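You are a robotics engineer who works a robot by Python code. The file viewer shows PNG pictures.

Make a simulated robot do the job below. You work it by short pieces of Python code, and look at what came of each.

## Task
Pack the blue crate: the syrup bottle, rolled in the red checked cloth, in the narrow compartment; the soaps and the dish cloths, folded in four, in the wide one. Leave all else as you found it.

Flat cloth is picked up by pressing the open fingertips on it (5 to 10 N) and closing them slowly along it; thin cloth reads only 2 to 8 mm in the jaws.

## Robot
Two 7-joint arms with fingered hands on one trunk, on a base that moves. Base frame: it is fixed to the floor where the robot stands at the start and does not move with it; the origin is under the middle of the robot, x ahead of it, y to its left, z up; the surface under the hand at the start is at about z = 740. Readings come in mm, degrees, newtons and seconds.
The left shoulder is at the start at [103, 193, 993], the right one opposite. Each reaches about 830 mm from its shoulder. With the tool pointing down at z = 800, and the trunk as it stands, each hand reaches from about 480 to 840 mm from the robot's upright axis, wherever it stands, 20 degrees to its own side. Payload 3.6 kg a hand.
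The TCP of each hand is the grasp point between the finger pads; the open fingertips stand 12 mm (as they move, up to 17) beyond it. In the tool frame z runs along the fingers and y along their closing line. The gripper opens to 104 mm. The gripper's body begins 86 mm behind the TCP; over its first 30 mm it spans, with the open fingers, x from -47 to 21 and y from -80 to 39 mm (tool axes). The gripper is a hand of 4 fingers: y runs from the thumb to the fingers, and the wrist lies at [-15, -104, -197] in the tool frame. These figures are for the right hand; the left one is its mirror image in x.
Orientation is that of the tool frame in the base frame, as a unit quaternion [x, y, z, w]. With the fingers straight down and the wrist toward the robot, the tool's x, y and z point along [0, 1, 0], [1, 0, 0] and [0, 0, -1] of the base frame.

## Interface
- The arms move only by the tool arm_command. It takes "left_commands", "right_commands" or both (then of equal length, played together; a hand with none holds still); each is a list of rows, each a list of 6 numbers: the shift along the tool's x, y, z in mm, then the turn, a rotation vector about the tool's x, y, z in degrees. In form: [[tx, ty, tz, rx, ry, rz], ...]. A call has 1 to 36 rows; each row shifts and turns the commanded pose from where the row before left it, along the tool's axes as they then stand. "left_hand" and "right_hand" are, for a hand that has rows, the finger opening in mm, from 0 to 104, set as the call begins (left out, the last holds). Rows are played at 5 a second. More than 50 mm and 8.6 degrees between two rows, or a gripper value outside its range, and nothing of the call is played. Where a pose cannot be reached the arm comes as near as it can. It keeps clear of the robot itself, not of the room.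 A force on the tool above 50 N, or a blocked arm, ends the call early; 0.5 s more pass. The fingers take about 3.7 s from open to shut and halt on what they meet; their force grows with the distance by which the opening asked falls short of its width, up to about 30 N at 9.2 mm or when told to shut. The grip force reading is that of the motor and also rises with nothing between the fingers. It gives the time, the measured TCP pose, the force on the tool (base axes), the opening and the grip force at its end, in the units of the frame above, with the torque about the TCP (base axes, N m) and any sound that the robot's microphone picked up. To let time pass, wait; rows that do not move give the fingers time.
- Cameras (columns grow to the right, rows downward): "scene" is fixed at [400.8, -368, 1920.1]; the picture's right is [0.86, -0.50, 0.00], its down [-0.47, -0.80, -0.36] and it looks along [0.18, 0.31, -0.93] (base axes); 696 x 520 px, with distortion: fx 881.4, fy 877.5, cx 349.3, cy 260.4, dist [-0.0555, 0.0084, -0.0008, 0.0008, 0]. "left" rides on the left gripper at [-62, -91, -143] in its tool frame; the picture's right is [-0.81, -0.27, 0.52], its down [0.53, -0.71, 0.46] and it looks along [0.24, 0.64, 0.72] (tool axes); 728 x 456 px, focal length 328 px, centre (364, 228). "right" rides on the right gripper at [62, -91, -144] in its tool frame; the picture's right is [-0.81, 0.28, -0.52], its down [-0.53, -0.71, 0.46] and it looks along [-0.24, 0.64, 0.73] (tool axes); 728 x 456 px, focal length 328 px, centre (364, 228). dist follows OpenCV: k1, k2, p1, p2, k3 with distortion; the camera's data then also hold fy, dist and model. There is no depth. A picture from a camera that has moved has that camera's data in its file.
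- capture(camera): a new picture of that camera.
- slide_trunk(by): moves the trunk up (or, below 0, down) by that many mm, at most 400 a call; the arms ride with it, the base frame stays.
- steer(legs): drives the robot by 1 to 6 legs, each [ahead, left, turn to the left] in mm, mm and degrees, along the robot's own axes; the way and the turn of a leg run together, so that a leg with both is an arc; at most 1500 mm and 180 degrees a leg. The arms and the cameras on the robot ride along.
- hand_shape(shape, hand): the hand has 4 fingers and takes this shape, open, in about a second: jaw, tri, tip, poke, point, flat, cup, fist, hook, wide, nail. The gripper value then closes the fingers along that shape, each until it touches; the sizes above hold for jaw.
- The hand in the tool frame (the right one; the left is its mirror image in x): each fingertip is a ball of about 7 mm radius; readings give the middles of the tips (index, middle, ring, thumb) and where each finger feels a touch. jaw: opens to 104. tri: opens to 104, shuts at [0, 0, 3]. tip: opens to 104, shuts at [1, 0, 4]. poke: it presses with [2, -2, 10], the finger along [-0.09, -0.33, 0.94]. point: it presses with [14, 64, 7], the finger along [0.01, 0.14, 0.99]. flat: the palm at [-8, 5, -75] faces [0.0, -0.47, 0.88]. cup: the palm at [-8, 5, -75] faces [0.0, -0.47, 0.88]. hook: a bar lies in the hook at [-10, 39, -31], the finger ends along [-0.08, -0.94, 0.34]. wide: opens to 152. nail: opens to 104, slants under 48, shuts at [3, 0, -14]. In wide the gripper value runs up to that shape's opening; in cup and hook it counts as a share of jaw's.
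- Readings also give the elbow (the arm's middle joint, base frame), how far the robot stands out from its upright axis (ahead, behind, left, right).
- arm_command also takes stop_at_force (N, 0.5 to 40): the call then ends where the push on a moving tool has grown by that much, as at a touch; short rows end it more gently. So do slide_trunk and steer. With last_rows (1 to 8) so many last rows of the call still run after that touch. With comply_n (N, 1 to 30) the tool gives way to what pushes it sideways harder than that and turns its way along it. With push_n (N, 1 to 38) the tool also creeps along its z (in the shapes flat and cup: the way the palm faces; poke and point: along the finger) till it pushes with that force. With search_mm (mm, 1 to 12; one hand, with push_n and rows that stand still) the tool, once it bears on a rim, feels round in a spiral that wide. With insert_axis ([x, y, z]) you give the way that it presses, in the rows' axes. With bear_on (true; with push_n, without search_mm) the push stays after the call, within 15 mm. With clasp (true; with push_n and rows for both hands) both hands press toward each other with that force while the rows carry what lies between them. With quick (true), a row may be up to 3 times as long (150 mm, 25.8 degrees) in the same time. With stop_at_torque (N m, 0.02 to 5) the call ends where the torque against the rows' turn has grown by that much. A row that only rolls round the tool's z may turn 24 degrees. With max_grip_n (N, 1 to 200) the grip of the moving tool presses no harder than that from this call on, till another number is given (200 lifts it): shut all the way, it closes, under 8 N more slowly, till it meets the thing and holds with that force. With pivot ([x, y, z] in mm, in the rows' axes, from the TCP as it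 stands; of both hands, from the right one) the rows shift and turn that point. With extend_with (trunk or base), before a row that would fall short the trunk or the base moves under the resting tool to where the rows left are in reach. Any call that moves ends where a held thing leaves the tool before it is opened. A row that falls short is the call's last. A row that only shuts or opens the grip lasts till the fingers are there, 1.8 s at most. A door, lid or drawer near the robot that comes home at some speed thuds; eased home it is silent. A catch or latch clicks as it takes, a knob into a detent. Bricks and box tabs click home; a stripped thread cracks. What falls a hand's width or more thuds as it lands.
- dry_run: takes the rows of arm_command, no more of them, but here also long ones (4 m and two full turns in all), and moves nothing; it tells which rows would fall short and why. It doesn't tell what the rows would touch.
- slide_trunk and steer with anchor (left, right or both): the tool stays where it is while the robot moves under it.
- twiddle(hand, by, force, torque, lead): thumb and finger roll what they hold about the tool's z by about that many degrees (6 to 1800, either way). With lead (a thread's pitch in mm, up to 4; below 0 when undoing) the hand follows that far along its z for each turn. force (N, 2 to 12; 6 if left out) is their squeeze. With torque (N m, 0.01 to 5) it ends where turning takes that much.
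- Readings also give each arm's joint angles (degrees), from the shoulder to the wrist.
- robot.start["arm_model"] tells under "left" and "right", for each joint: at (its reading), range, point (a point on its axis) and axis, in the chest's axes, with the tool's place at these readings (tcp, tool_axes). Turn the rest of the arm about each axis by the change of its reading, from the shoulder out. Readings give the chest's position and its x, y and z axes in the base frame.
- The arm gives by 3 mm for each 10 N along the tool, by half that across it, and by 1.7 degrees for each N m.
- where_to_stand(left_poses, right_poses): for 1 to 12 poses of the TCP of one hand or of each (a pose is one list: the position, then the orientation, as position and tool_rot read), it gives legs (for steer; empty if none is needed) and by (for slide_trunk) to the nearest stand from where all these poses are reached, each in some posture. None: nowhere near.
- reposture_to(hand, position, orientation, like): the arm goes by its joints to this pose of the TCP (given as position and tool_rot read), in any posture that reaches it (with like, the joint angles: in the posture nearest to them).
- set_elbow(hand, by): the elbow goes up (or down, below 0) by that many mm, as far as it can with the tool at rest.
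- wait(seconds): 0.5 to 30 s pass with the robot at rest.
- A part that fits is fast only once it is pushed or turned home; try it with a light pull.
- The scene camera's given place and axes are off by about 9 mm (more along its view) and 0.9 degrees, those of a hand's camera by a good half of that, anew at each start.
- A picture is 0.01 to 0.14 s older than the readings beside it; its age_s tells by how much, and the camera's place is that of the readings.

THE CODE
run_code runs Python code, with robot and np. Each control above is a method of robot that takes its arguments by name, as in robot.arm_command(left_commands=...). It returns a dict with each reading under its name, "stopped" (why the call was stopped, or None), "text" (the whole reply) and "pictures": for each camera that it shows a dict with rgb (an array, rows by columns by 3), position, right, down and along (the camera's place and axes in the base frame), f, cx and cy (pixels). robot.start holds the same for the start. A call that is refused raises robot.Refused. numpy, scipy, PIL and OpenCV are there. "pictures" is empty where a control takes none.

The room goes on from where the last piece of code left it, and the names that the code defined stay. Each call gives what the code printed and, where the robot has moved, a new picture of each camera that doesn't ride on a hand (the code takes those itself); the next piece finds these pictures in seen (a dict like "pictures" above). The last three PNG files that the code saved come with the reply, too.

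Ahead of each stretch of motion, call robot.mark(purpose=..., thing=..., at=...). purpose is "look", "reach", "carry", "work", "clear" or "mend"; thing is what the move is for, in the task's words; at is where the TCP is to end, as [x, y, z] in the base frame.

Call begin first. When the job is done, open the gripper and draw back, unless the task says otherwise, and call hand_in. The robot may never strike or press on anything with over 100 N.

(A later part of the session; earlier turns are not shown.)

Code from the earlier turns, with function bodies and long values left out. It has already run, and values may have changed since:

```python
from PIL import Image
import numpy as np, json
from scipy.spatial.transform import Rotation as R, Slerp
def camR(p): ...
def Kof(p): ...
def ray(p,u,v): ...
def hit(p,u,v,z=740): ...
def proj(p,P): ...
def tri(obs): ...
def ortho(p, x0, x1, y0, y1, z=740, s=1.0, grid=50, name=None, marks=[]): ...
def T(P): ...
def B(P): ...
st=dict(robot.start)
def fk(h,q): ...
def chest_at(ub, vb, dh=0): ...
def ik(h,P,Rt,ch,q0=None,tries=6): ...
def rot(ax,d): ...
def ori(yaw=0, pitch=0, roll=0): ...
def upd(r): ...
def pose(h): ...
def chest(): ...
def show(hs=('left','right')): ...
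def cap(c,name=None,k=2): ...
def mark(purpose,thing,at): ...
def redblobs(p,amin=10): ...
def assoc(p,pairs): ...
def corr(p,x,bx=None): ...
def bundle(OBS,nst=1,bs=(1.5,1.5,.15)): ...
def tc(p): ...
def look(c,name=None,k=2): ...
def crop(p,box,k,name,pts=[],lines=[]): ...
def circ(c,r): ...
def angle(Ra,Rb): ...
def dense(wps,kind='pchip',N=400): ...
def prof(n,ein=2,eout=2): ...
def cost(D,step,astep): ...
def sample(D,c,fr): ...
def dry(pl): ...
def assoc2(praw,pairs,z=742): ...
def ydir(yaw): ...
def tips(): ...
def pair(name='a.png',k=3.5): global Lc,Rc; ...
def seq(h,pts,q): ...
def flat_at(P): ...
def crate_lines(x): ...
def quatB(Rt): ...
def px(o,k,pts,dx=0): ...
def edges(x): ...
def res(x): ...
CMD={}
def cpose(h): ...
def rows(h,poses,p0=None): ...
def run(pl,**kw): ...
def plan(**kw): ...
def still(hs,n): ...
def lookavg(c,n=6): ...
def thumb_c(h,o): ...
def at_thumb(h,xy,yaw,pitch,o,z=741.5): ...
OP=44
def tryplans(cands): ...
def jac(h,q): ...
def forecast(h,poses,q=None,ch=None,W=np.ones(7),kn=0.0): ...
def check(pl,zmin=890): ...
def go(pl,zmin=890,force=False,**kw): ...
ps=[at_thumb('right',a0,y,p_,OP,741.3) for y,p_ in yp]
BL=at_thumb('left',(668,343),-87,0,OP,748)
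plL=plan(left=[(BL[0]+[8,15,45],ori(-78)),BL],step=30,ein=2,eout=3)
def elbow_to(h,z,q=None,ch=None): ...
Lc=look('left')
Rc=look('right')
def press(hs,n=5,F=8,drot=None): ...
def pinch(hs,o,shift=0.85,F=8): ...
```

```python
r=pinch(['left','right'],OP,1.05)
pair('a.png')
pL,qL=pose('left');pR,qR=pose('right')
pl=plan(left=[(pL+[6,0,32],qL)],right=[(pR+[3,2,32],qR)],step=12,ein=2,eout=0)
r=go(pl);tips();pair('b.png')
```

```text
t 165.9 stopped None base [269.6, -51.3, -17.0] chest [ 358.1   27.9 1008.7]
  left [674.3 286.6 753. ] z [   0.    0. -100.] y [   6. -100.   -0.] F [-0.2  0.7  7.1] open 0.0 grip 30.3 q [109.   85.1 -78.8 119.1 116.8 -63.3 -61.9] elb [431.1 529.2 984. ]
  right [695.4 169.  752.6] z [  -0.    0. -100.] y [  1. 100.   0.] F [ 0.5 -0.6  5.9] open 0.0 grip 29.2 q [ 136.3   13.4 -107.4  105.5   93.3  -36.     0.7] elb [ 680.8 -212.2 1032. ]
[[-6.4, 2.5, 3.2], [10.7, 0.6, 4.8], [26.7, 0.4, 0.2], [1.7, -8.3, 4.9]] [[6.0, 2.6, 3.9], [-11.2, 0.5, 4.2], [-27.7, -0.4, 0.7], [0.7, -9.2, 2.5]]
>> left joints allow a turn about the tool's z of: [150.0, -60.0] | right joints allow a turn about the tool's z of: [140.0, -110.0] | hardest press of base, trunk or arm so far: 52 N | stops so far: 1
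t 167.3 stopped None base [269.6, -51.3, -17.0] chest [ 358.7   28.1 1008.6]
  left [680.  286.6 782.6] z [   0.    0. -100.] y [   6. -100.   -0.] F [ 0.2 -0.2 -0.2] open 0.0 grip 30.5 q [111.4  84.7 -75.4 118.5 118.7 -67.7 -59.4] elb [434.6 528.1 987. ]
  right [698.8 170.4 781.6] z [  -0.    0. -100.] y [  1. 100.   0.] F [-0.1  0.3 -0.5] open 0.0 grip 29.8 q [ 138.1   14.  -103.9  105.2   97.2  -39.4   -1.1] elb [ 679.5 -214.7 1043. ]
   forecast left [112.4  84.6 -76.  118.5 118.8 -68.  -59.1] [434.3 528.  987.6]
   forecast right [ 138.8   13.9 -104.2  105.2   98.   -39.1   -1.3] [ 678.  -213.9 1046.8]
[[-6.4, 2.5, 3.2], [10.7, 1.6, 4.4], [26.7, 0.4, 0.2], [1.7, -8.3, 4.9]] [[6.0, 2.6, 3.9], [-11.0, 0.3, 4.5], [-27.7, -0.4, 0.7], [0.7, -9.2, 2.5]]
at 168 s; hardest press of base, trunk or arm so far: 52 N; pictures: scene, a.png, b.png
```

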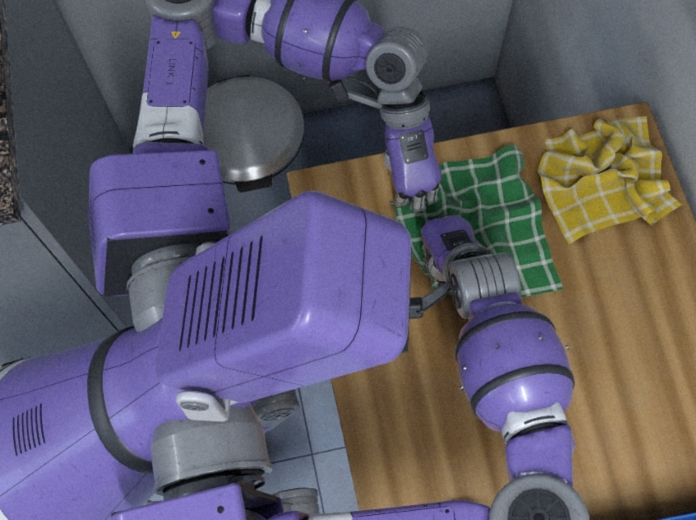

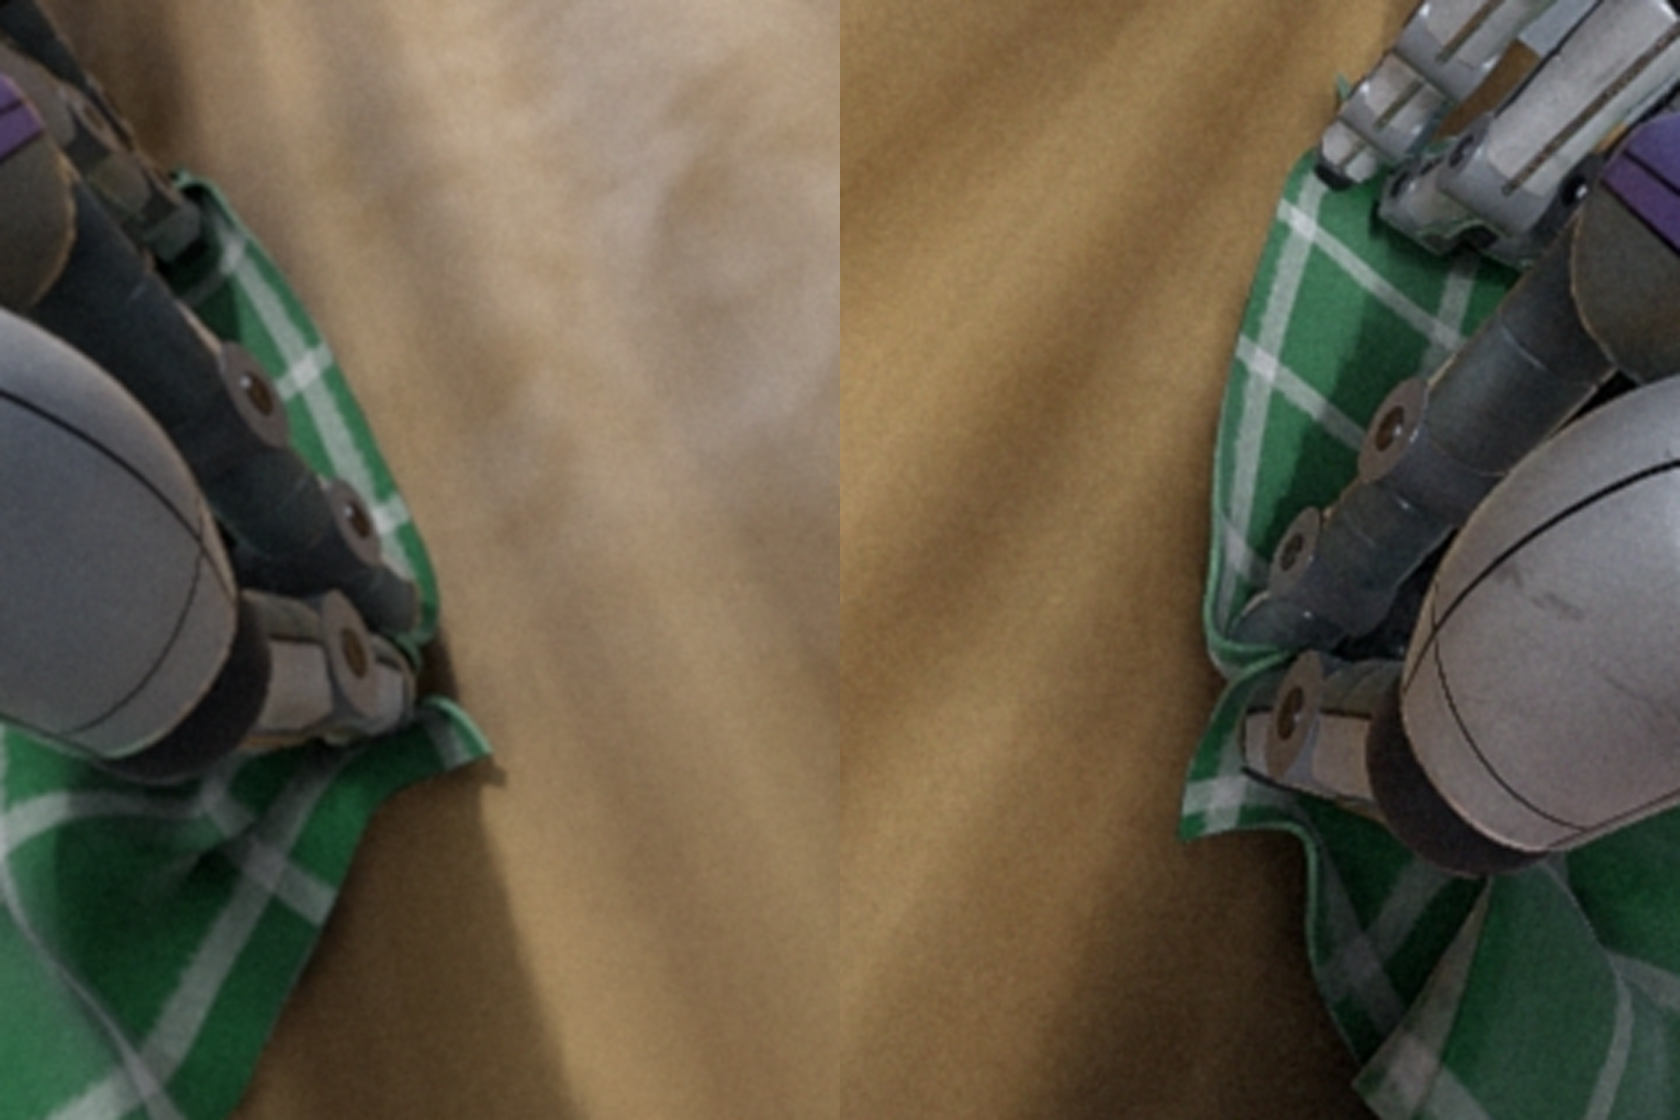

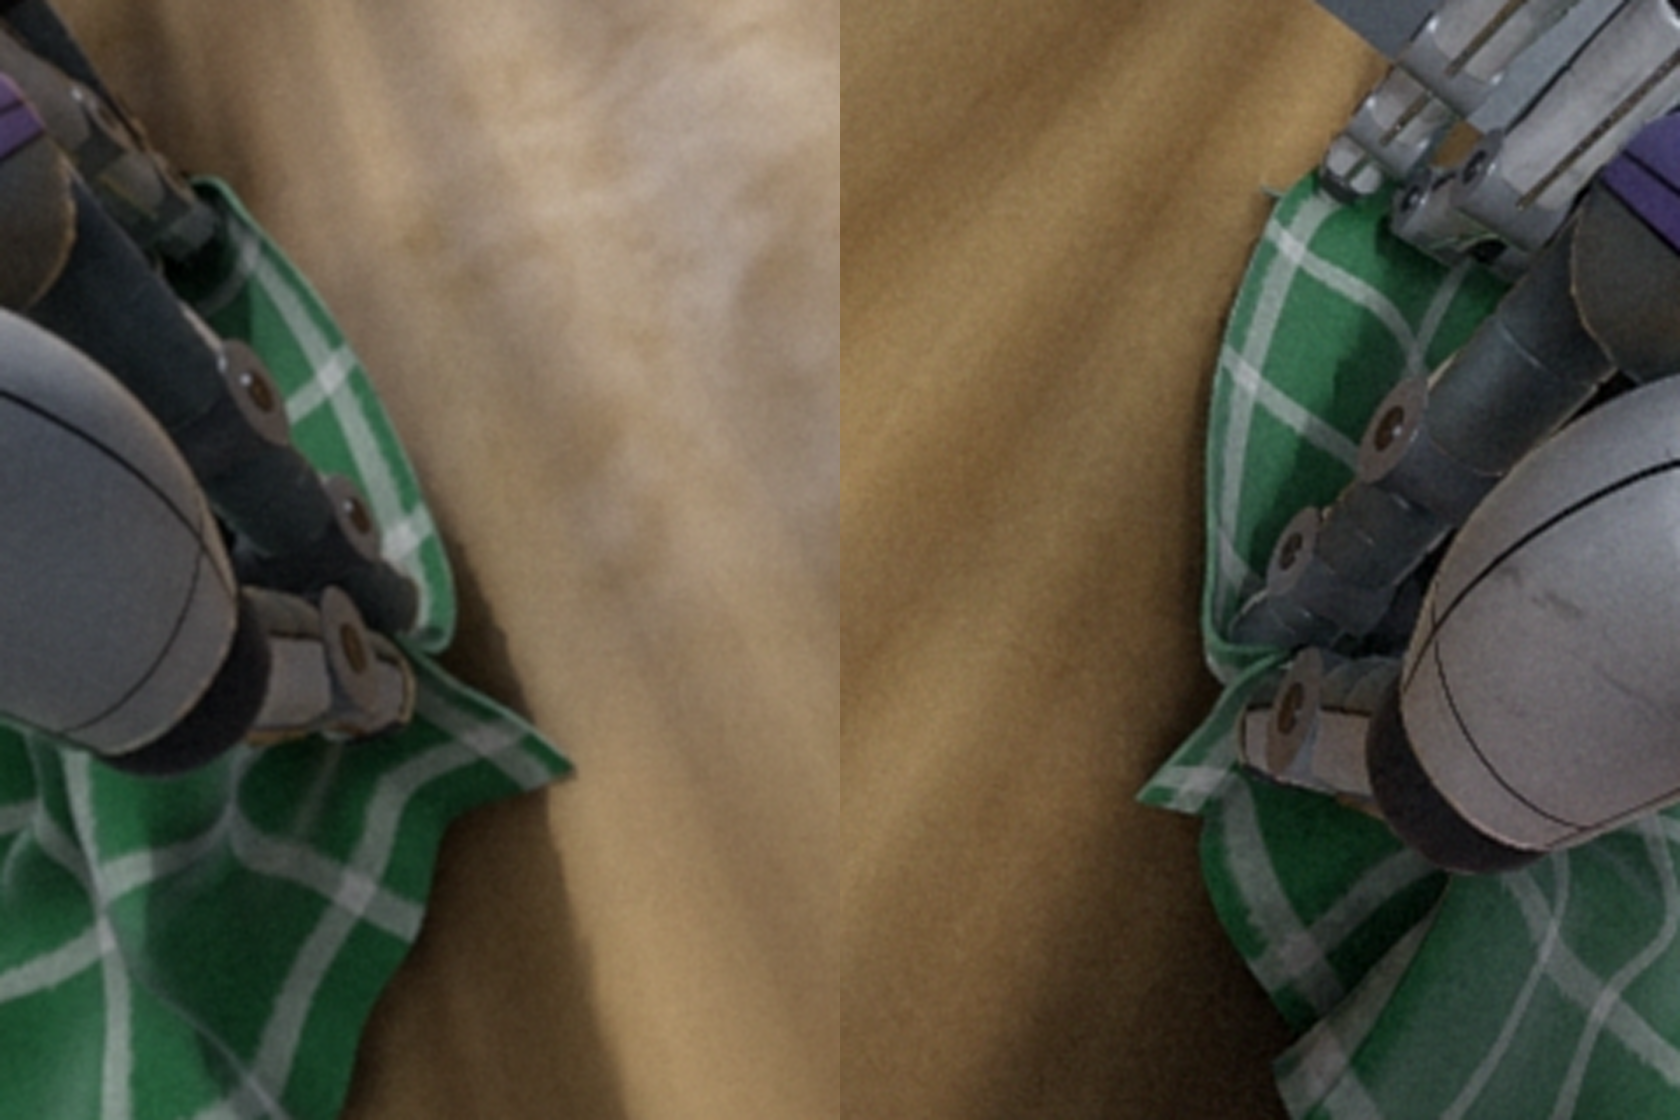

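```python
def two(path,half,qL,qR,**kw):
    return plan(left=[([u,v+half,z],qL) for u,v,z in path],right=[([u,v-half,z],qR) for u,v,z in path],**kw)
qL=ori(-90);qR=ori(90)
pl=two([(725,215,880),(750,130,975),(750,10,1000)],58,qL,qR,step=32,ein=1,eout=4)
for h in pl:
    for x in forecast(h,pl[h])[::3]: print(h,*x)
mark('carry','green dish cloth',[750,68,1000])
r=go(pl)
Lc=look('left','l.png');Rc=look('right','r.png')
```

```text
left [113.3  83.1 -74.  116.9 119.7 -70.8 -58.4] [442.5 526.6 987.2] [697.9 390.6 996.5]
left [123.2  72.3 -68.3 106.4 123.3 -84.4 -52.3] [498.3 508.9 996.6] [ 741.4  376.3 1081.2]
left [132.5  59.7 -66.3 100.3 123.8 -89.4 -40.7] [ 555.9  475.5 1021.7] [ 762.3  321.7 1154.2]
left [138.1  46.9 -67.2  98.7 122.  -86.4 -28.9] [ 603.9  428.9 1047.7] [ 765.   235.1 1190.2]
left [140.1  39.  -68.6  97.4 119.8 -83.1 -23.2] [ 628.4  394.2 1060.3] [ 765.   178.7 1197.1]
right [ 139.3   14.3 -102.1  104.5  100.   -41.4   -2.8] [ 677.6 -216.  1050.2] [717.1  65.8 996.7]
right [144.5  17.  -93.3  98.6 112.7 -52.8 -11.7] [ 667.8 -229.7 1081. ] [ 742.2   50.  1085. ]
right [148.4  24.  -87.2  94.7 121.2 -64.  -19.4] [ 650.7 -266.4 1100.4] [ 762.3   -5.2 1156. ]
right [150.1  35.9 -83.9  96.5 126.4 -72.8 -25.9] [ 621.5 -325.3 1100. ] [ 765.   -90.8 1190.5]
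right [150.   43.4 -82.7  97.3 128.6 -77.7 -30.7] [ 599.7 -359.1 1091.6] [ 765.  -146.2 1197.2]
>> left joints allow a turn about the tool's z of: [90.0, -150.0] | right joints allow a turn about the tool's z of: [150.0, -90.0] | hardest press of base, trunk or arm so far: 52 N | stops so far: 1
t 170.8 stopped None base [269.6, -51.3, -17.0] chest [ 358.5   28.2 1009. ]
  left [749.4  68.9 997.4] z [  -0.   -0. -100.] y [  -0. -100.    0.] F [-0.2 -0.1  0.1] open 0.0 grip 30.4 q [139.9  38.5 -69.1  97.6 119.7 -82.3 -23.1] elb [ 629.8  392.3 1060. ]
  right [750.7 -47.7 997.7] z [   0.   -0. -100.] y [ -0. 100.  -0.] F [ 0.6  0.1 -0.1] open 0.0 grip 29.9 q [150.   44.1 -83.3  97.3 128.9 -77.9 -31.7] elb [ 597.  -362.3 1091. ]
   forecast left [140.2  38.1 -68.8  97.2 119.5 -82.7 -22.6] [ 630.9  390.1 1061.4]
   forecast right [149.9  44.2 -82.6  97.3 128.8 -78.2 -31.3] [ 597.1 -362.6 1090.4]
at 172 s; hardest press of base, trunk or arm so far: 52 N; pictures: scene, l.png, r.png
```

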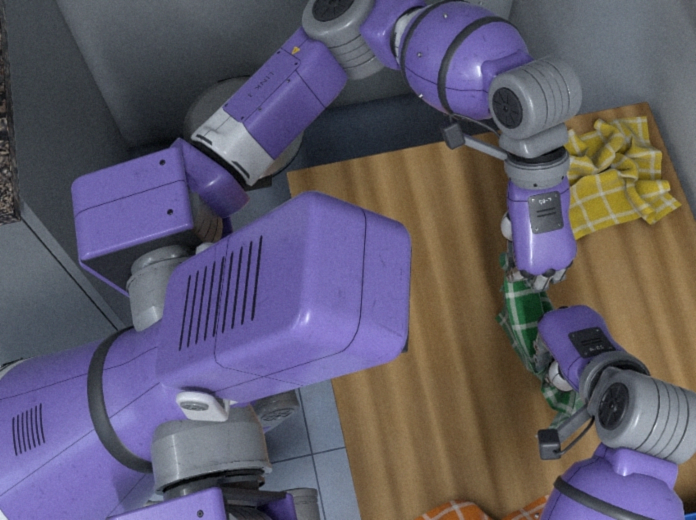

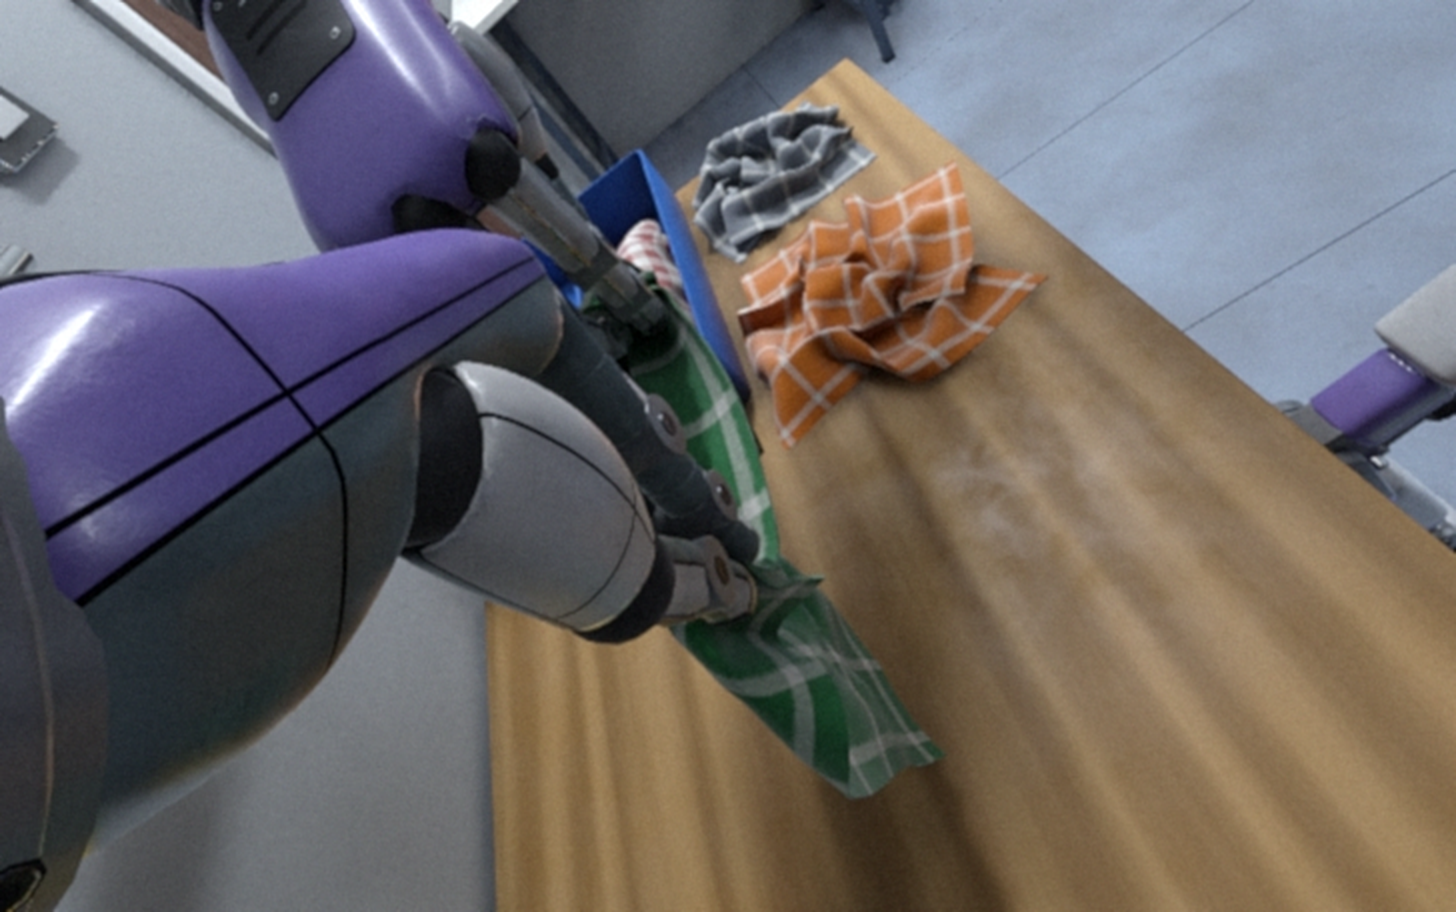

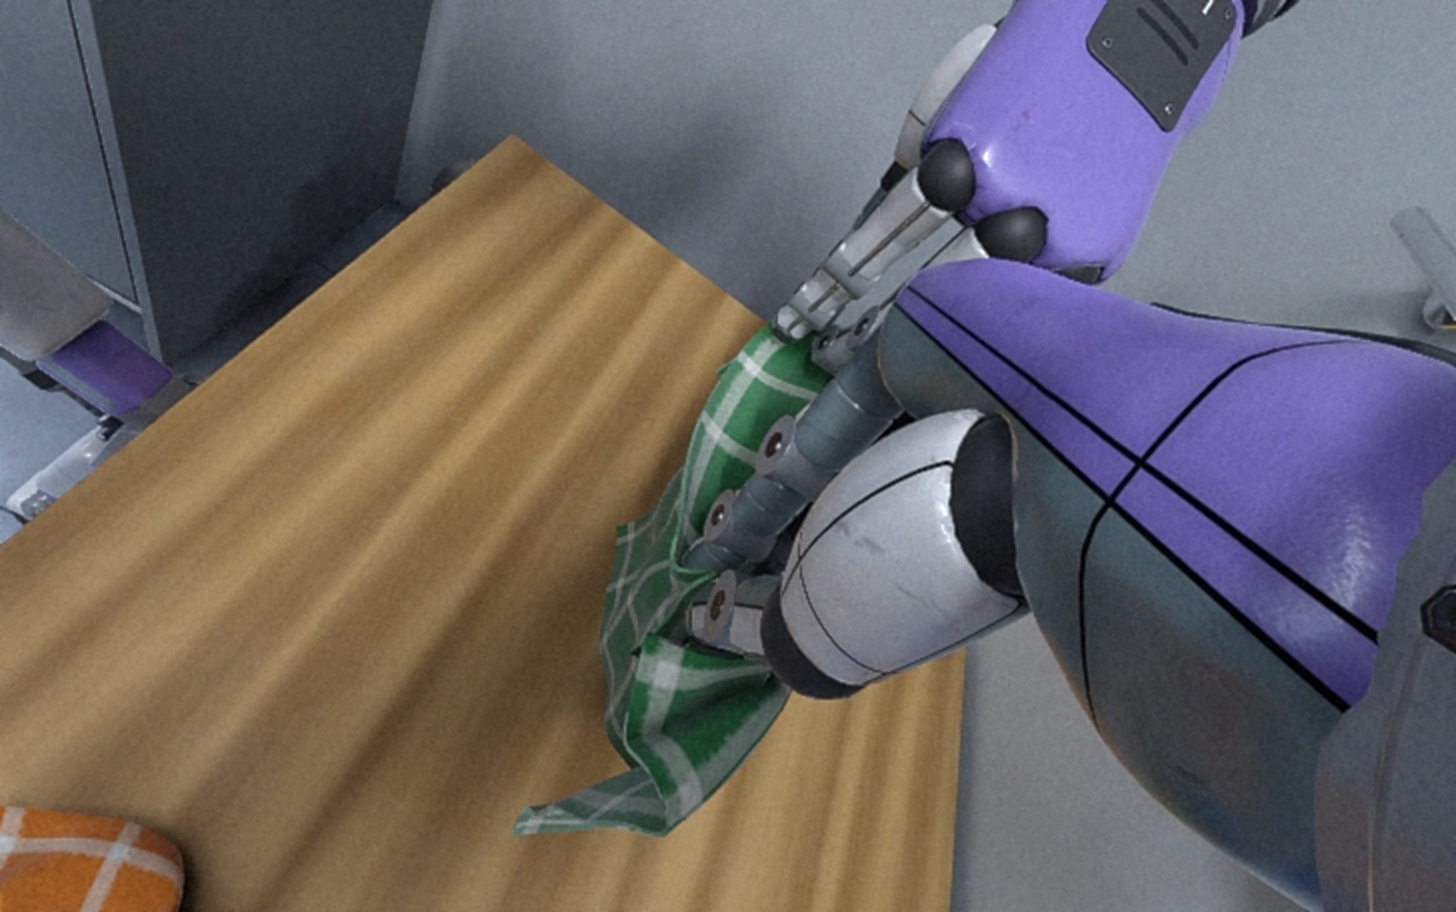

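```python
Sc=lookavg('scene',4)
print(tri([(Lc,942/2,757/2),(Rc,617/2,527/2)]))
for z in (745,760,775): print(z,hit(Rc,517/2,832/2,z),hit(Lc,852/2,797/2,z),hit(Rc,665/2,833/2,z),hit(Rc,605/2,735/2,z))
crop(Sc,(470,220,620,440),5,'a.png')
ortho(Lc,500,800,-620,-100,z=742,s=2.2,grid=50,name='b.png'); Lor=Lc
```

```text
(array([763.9,  86.6, 762.9]), [array([ 0.5, -0.2]), array([0.4, 0.2])])
745 [790.6 -89.2 745. ] [823.8  81.2 745. ] [871.4 -60.5 745. ] [815.3 -27.5 745. ]
760 [786.8 -90.9 760. ] [818.7  84.3 760. ] [864.5 -63.3 760. ] [810.5 -31.6 760. ]
775 [783.  -92.7 775. ] [813.5  87.5 775. ] [857.6 -66.1 775. ] [805.8 -35.7 775. ]
at 173 s; hardest press of base, trunk or arm so far: 52 N; pictures: a.png, b.png
```

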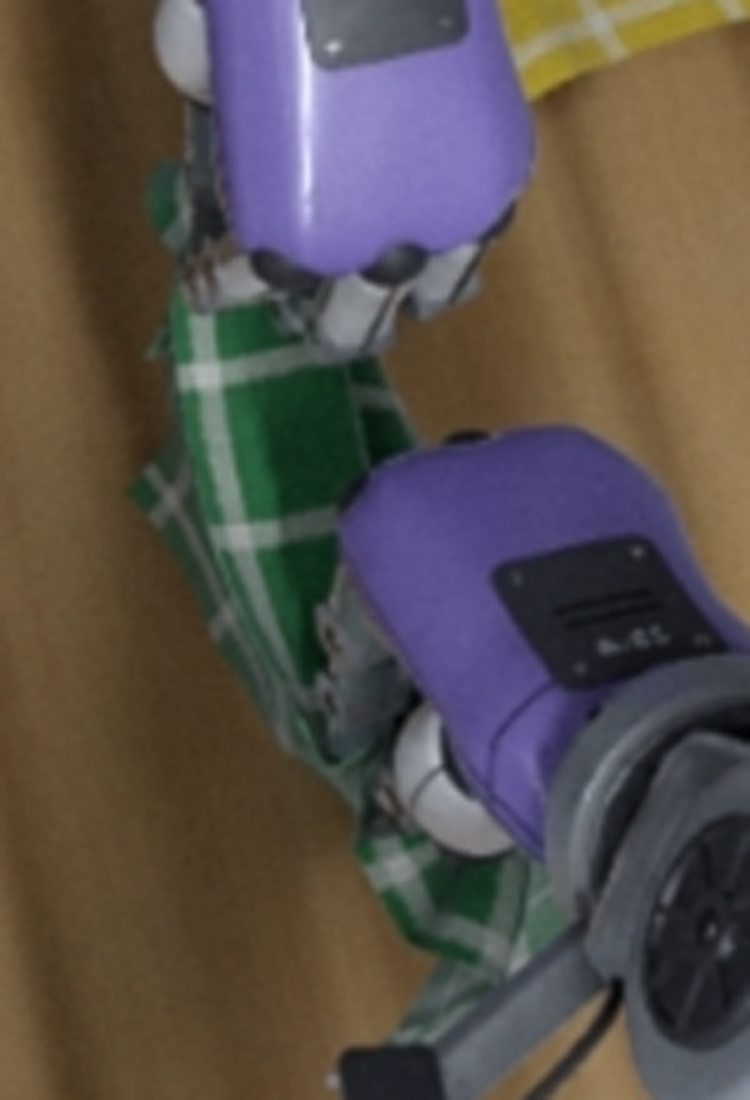

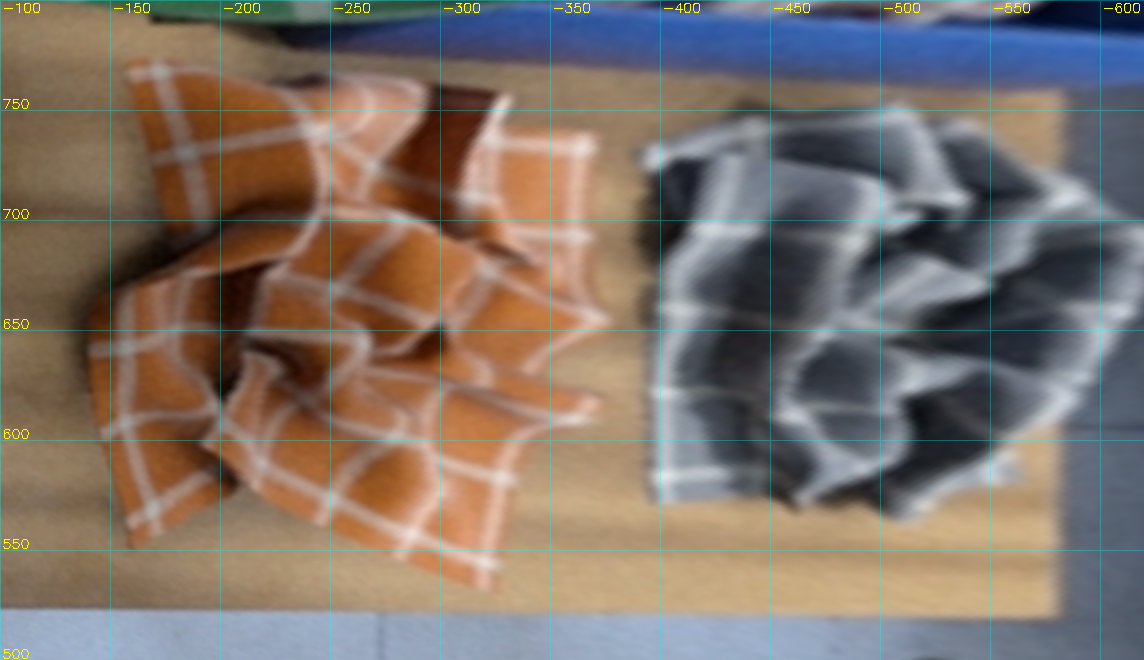

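```python
pl=two([(790,10,968),(850,10,918),(900,10,876),(925,10,850)],58,qL,qR,step=24,ein=2,eout=3)
mark('work','green dish cloth',[925,68,850])
r=go(pl)
Lc=look('left','l.png');Rc=look('right','r.png');Sc=look('scene')
ortho(Sc,700,1050,-170,200,z=742,s=2.5,name='a.png')
```

```text
>> left joints allow a turn about the tool's z of: [10.0, -180.0] | right joints allow a turn about the tool's z of: [190.0, -10.0] | hardest press of base, trunk or arm so far: 52 N | stops so far: 1
t 175.5 stopped None base [269.6, -51.3, -17.0] chest [ 358.7   28.1 1008.8]
  left [924.2  67.6 846.7] z [  -0.   -0. -100.] y [  -1. -100.    0.] F [-0.1 -0.   0.1] open 0.0 grip 29.9 q [126.9  18.6 -75.1  49.8 111.8 -81.1 -59.5] elb [680.5 291.7 997. ]
  right [925.9 -47.  847.4] z [  -0.   -0. -100.] y [ -0. 100.  -0.] F [ 0.4 -0.1 -0.1] open 0.0 grip 30.0 q [131.3  21.6 -85.9  48.8 121.8 -79.4 -64.6] elb [ 672.8 -254.4 1015. ]
   forecast left [127.4  18.6 -75.5  49.8 111.8 -81.  -59.1] [ 680.6  291.8 1000.1]
   forecast right [132.4  22.2 -87.9  49.5 123.7 -78.6 -64.7] [ 671.6 -257.1 1020. ]
at 176 s; hardest press of base, trunk or arm so far: 52 N; pictures: scene, l.png, r.png, a.png
```

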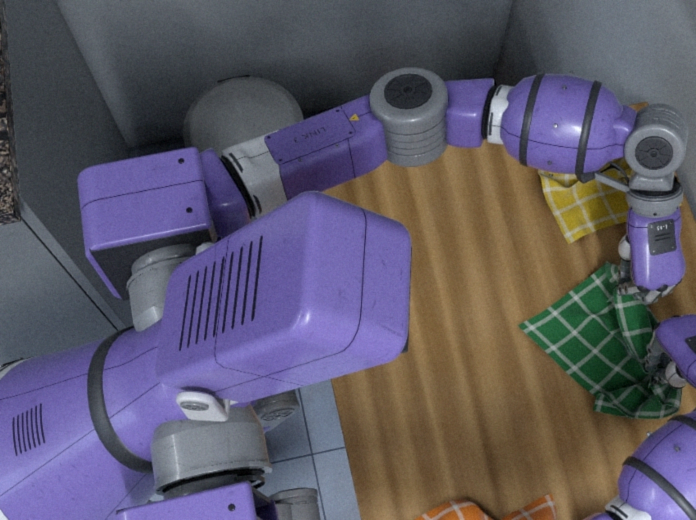

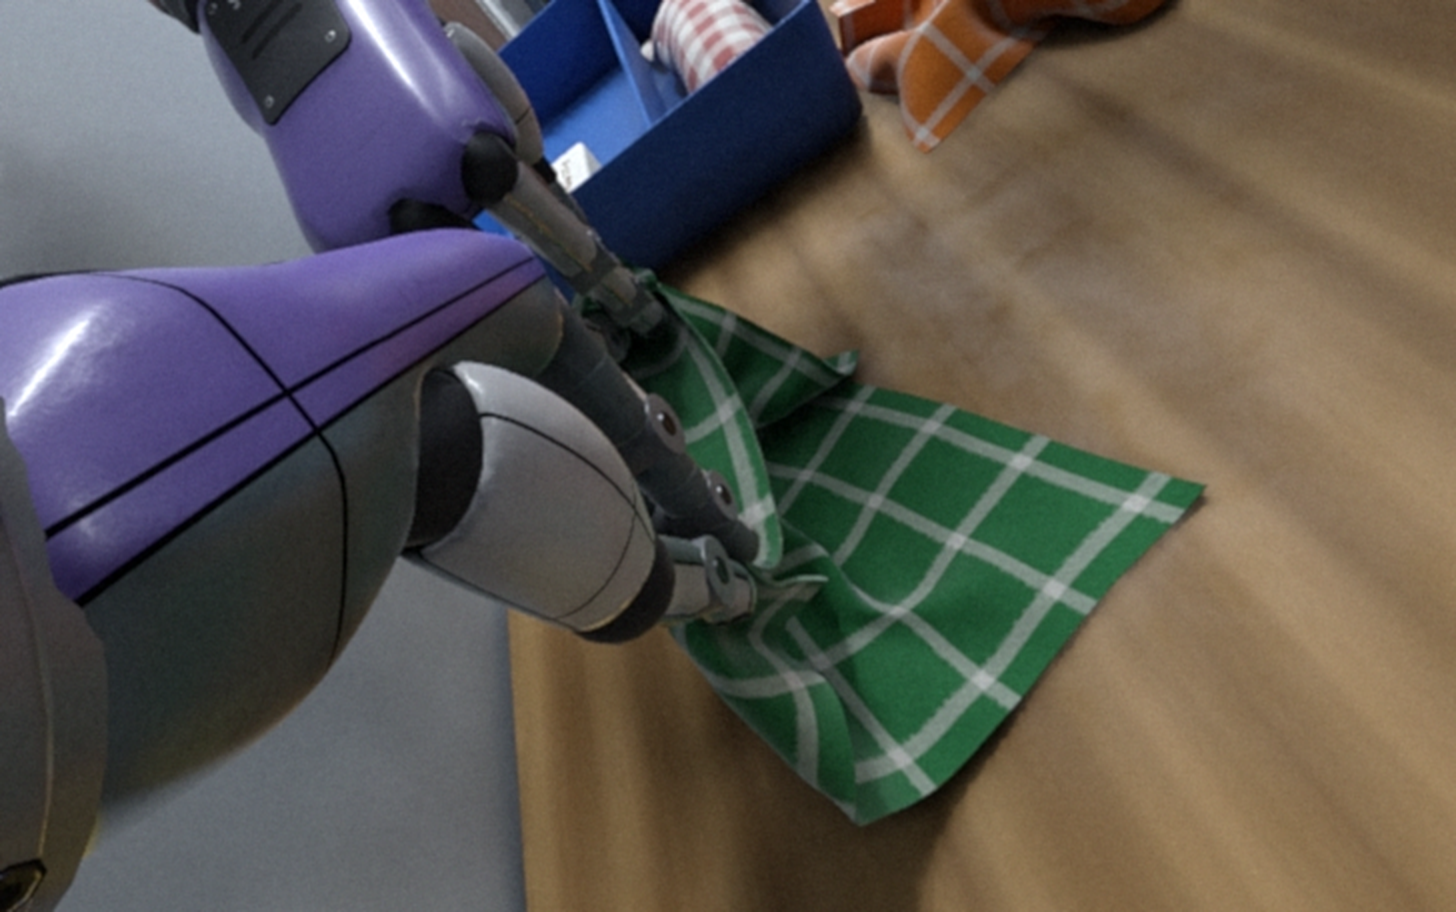

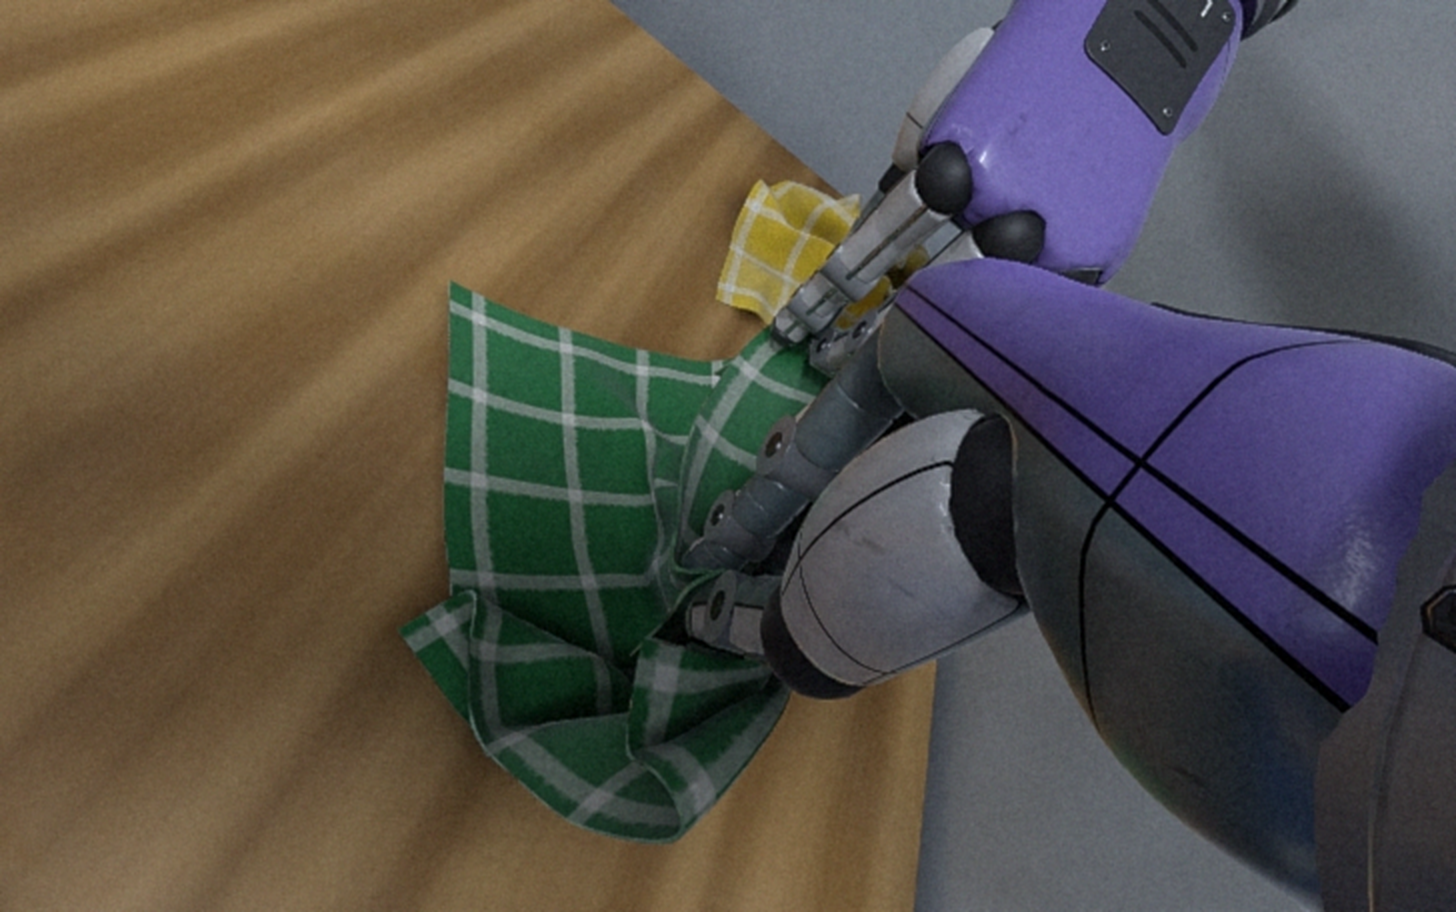

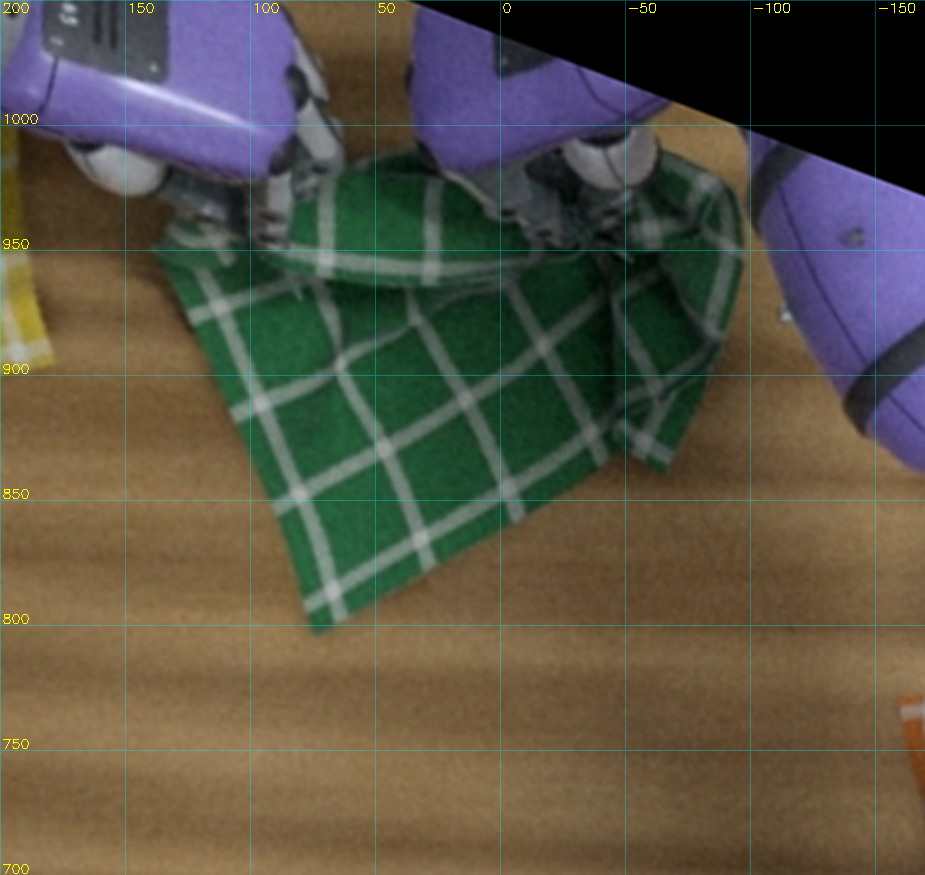

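```python
qL=ori(-108);qR=ori(108)
cands=[plan(left=[([u0,68,930],ori(-97)),([u1,68,1000],qL)],right=[([u0,-48,930],ori(97)),([u1,-48,1000],qR)],step=26,ein=2,eout=3) for u0,u1 in ((890,840),)]
pl=cands[0]
for h in pl:
    for x in forecast(h,pl[h])[::3]: print(h,*x)
mark('mend','green dish cloth',[840,68,1000])
r=go(pl)
Lc=look('left','l.png');Rc=look('right','r.png')
```

```text
left [127.9  18.8 -75.   50.3 111.9 -81.8 -58.7] [ 680.4  292.8 1002.9] [ 938.5  172.3 1054.5]
left [132.7  20.  -73.3  53.8 114.6 -88.  -57.2] [ 677.   299.3 1029.2] [ 923.   170.6 1111.3]
left [137.7  20.6 -70.8  56.9 118.7 -95.6 -57. ] [ 671.9  302.9 1056.2] [ 900.3  166.3 1170.3]
left [139.9  20.7 -69.3  58.5 121.3 -99.5 -57.3] [ 669.   303.6 1068.3] [ 886.6  162.7 1197.2]
right [132.2  22.4 -85.6  50.1 122.1 -80.  -63.9] [ 671.4 -258.3 1020.1] [ 938.5 -152.4 1054.6]
right [137.3  23.9 -84.   53.7 124.3 -86.  -62.5] [ 665.5 -265.9 1047. ] [ 923.  -150.7 1111.4]
right [142.5  24.9 -81.5  57.  127.8 -93.8 -62.6] [ 657.5 -271.2 1074. ] [ 900.3 -146.4 1170.4]
right [144.8  25.2 -80.1  58.7 130.  -97.8 -63. ] [ 653.3 -273.  1086. ] [ 886.6 -142.7 1197.3]
>> left joints allow a turn about the tool's z of: [20.0, -200.0] | right joints allow a turn about the tool's z of: [210.0, -20.0] | hardest press of base, trunk or arm so far: 52 N | stops so far: 1
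t 178.1 stopped None base [269.6, -51.3, -17.0] chest [ 359.3   28.2 1006.8]
  left [838.9  68.2 997.2] z [  -0.   -0. -100.] y [-31. -95.   0.] F [-0.1 -0.8  0. ] open 0.0 grip 29.9 q [139.6  20.9 -68.8  59.1 121.1 -99.6 -57.2] elb [ 669.1  304.9 1064. ]
  right [840.6 -46.8 997.7] z [   0.    0. -100.] y [-31.  95.  -0.] F [ 0.   0.9 -0.2] open 0.0 grip 30.2 q [146.1  25.2 -82.6  58.6 131.9 -97.  -64.1] elb [ 652.4 -273.2 1088. ]
   forecast left [139.9  20.7 -69.3  58.5 121.3 -99.5 -57.3] [ 669.   303.6 1068.3]
   forecast right [144.8  25.2 -80.1  58.7 130.  -97.8 -63. ] [ 653.3 -273.  1086. ]
at 179 s; hardest press of base, trunk or arm so far: 52 N; pictures: scene, l.png, r.png
```

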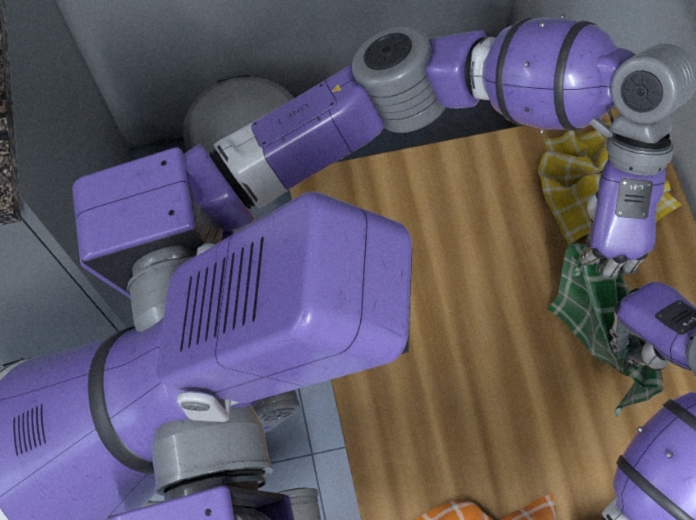

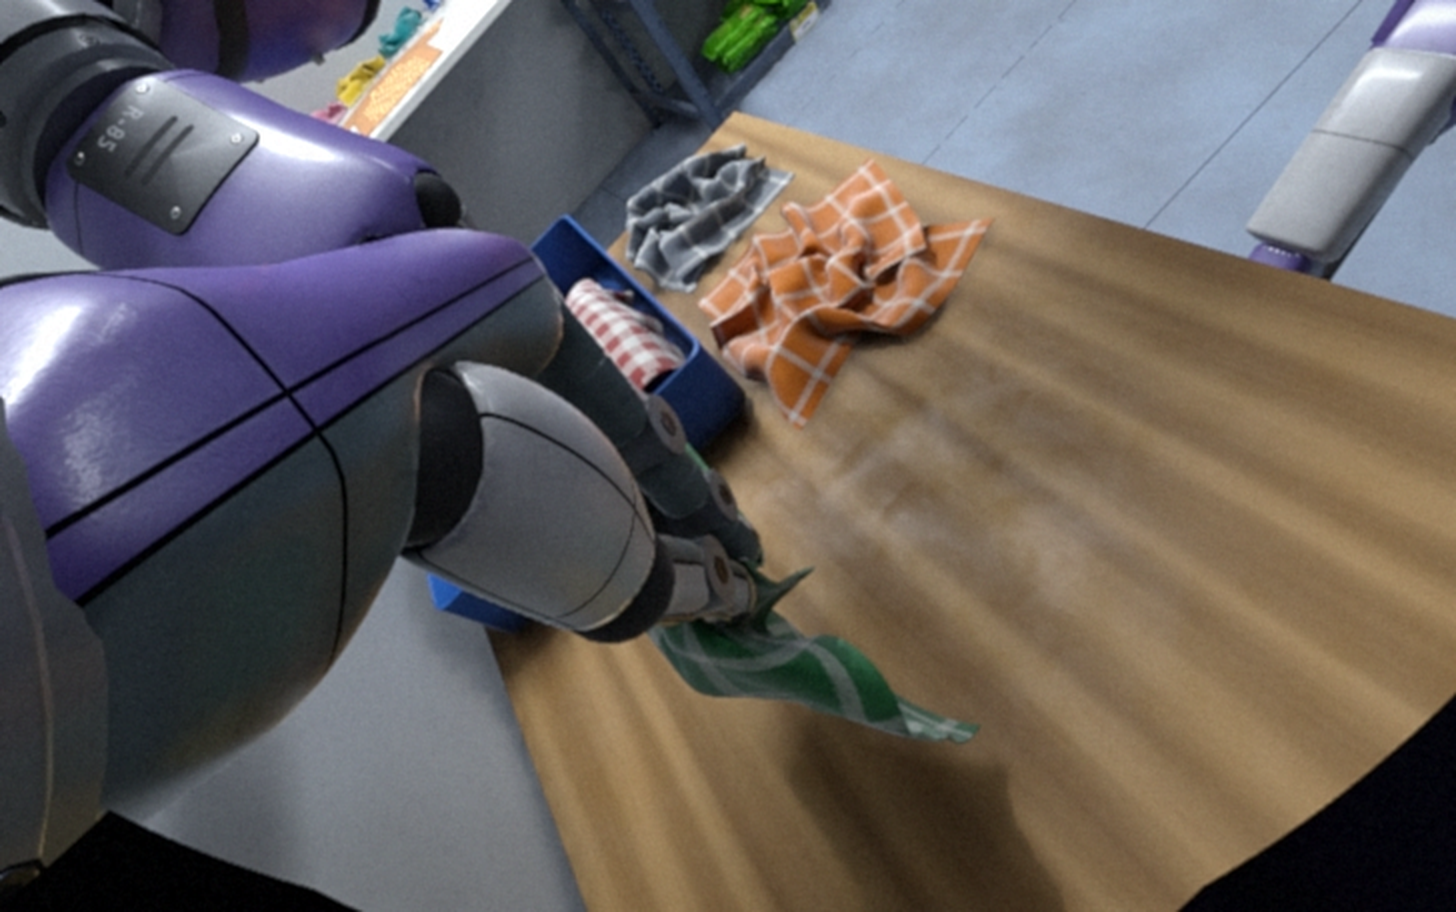

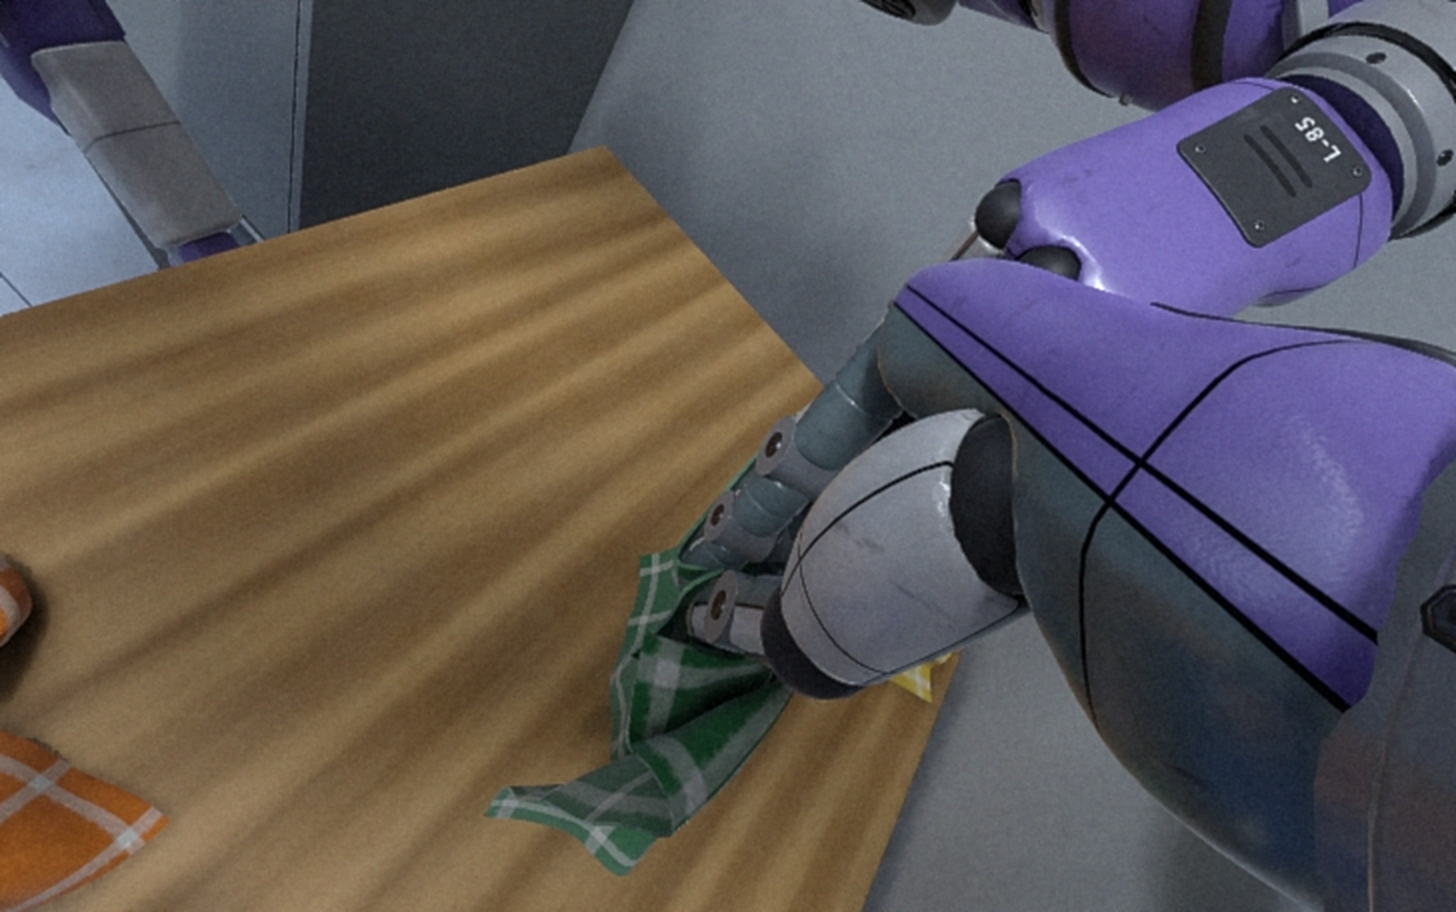

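```python
Sc=lookavg('scene',4)
print(tri([(Lc,978/2,728/2),(Rc,640/2,556/2),(Sc,548,305)]))
print(tri([(Rc,487/2,812/2),(Sc,615,413)]))
for z in (760,): print(z,hit(Rc,622/2,877/2,z),hit(Rc,612/2,740/2,z),hit(Rc,670/2,835/2,z))
crop(Sc,(530,220,696,440),5,'a.png')
```

```text
(array([836.7,  84.3, 765.6]), [array([-0.8,  1. ]), array([ 1.9, -0.6]), array([-1.4,  2.1])])
(array([860.6, -90. , 825.6]), [array([ 1.8, -1.3]), array([0.1, 1.2])])
760 [947.  -56.4 760. ] [897.7 -11.3 760. ] [957.  -24.5 760. ]
at 180 s; hardest press of base, trunk or arm so far: 52 N; pictures: a.png
```

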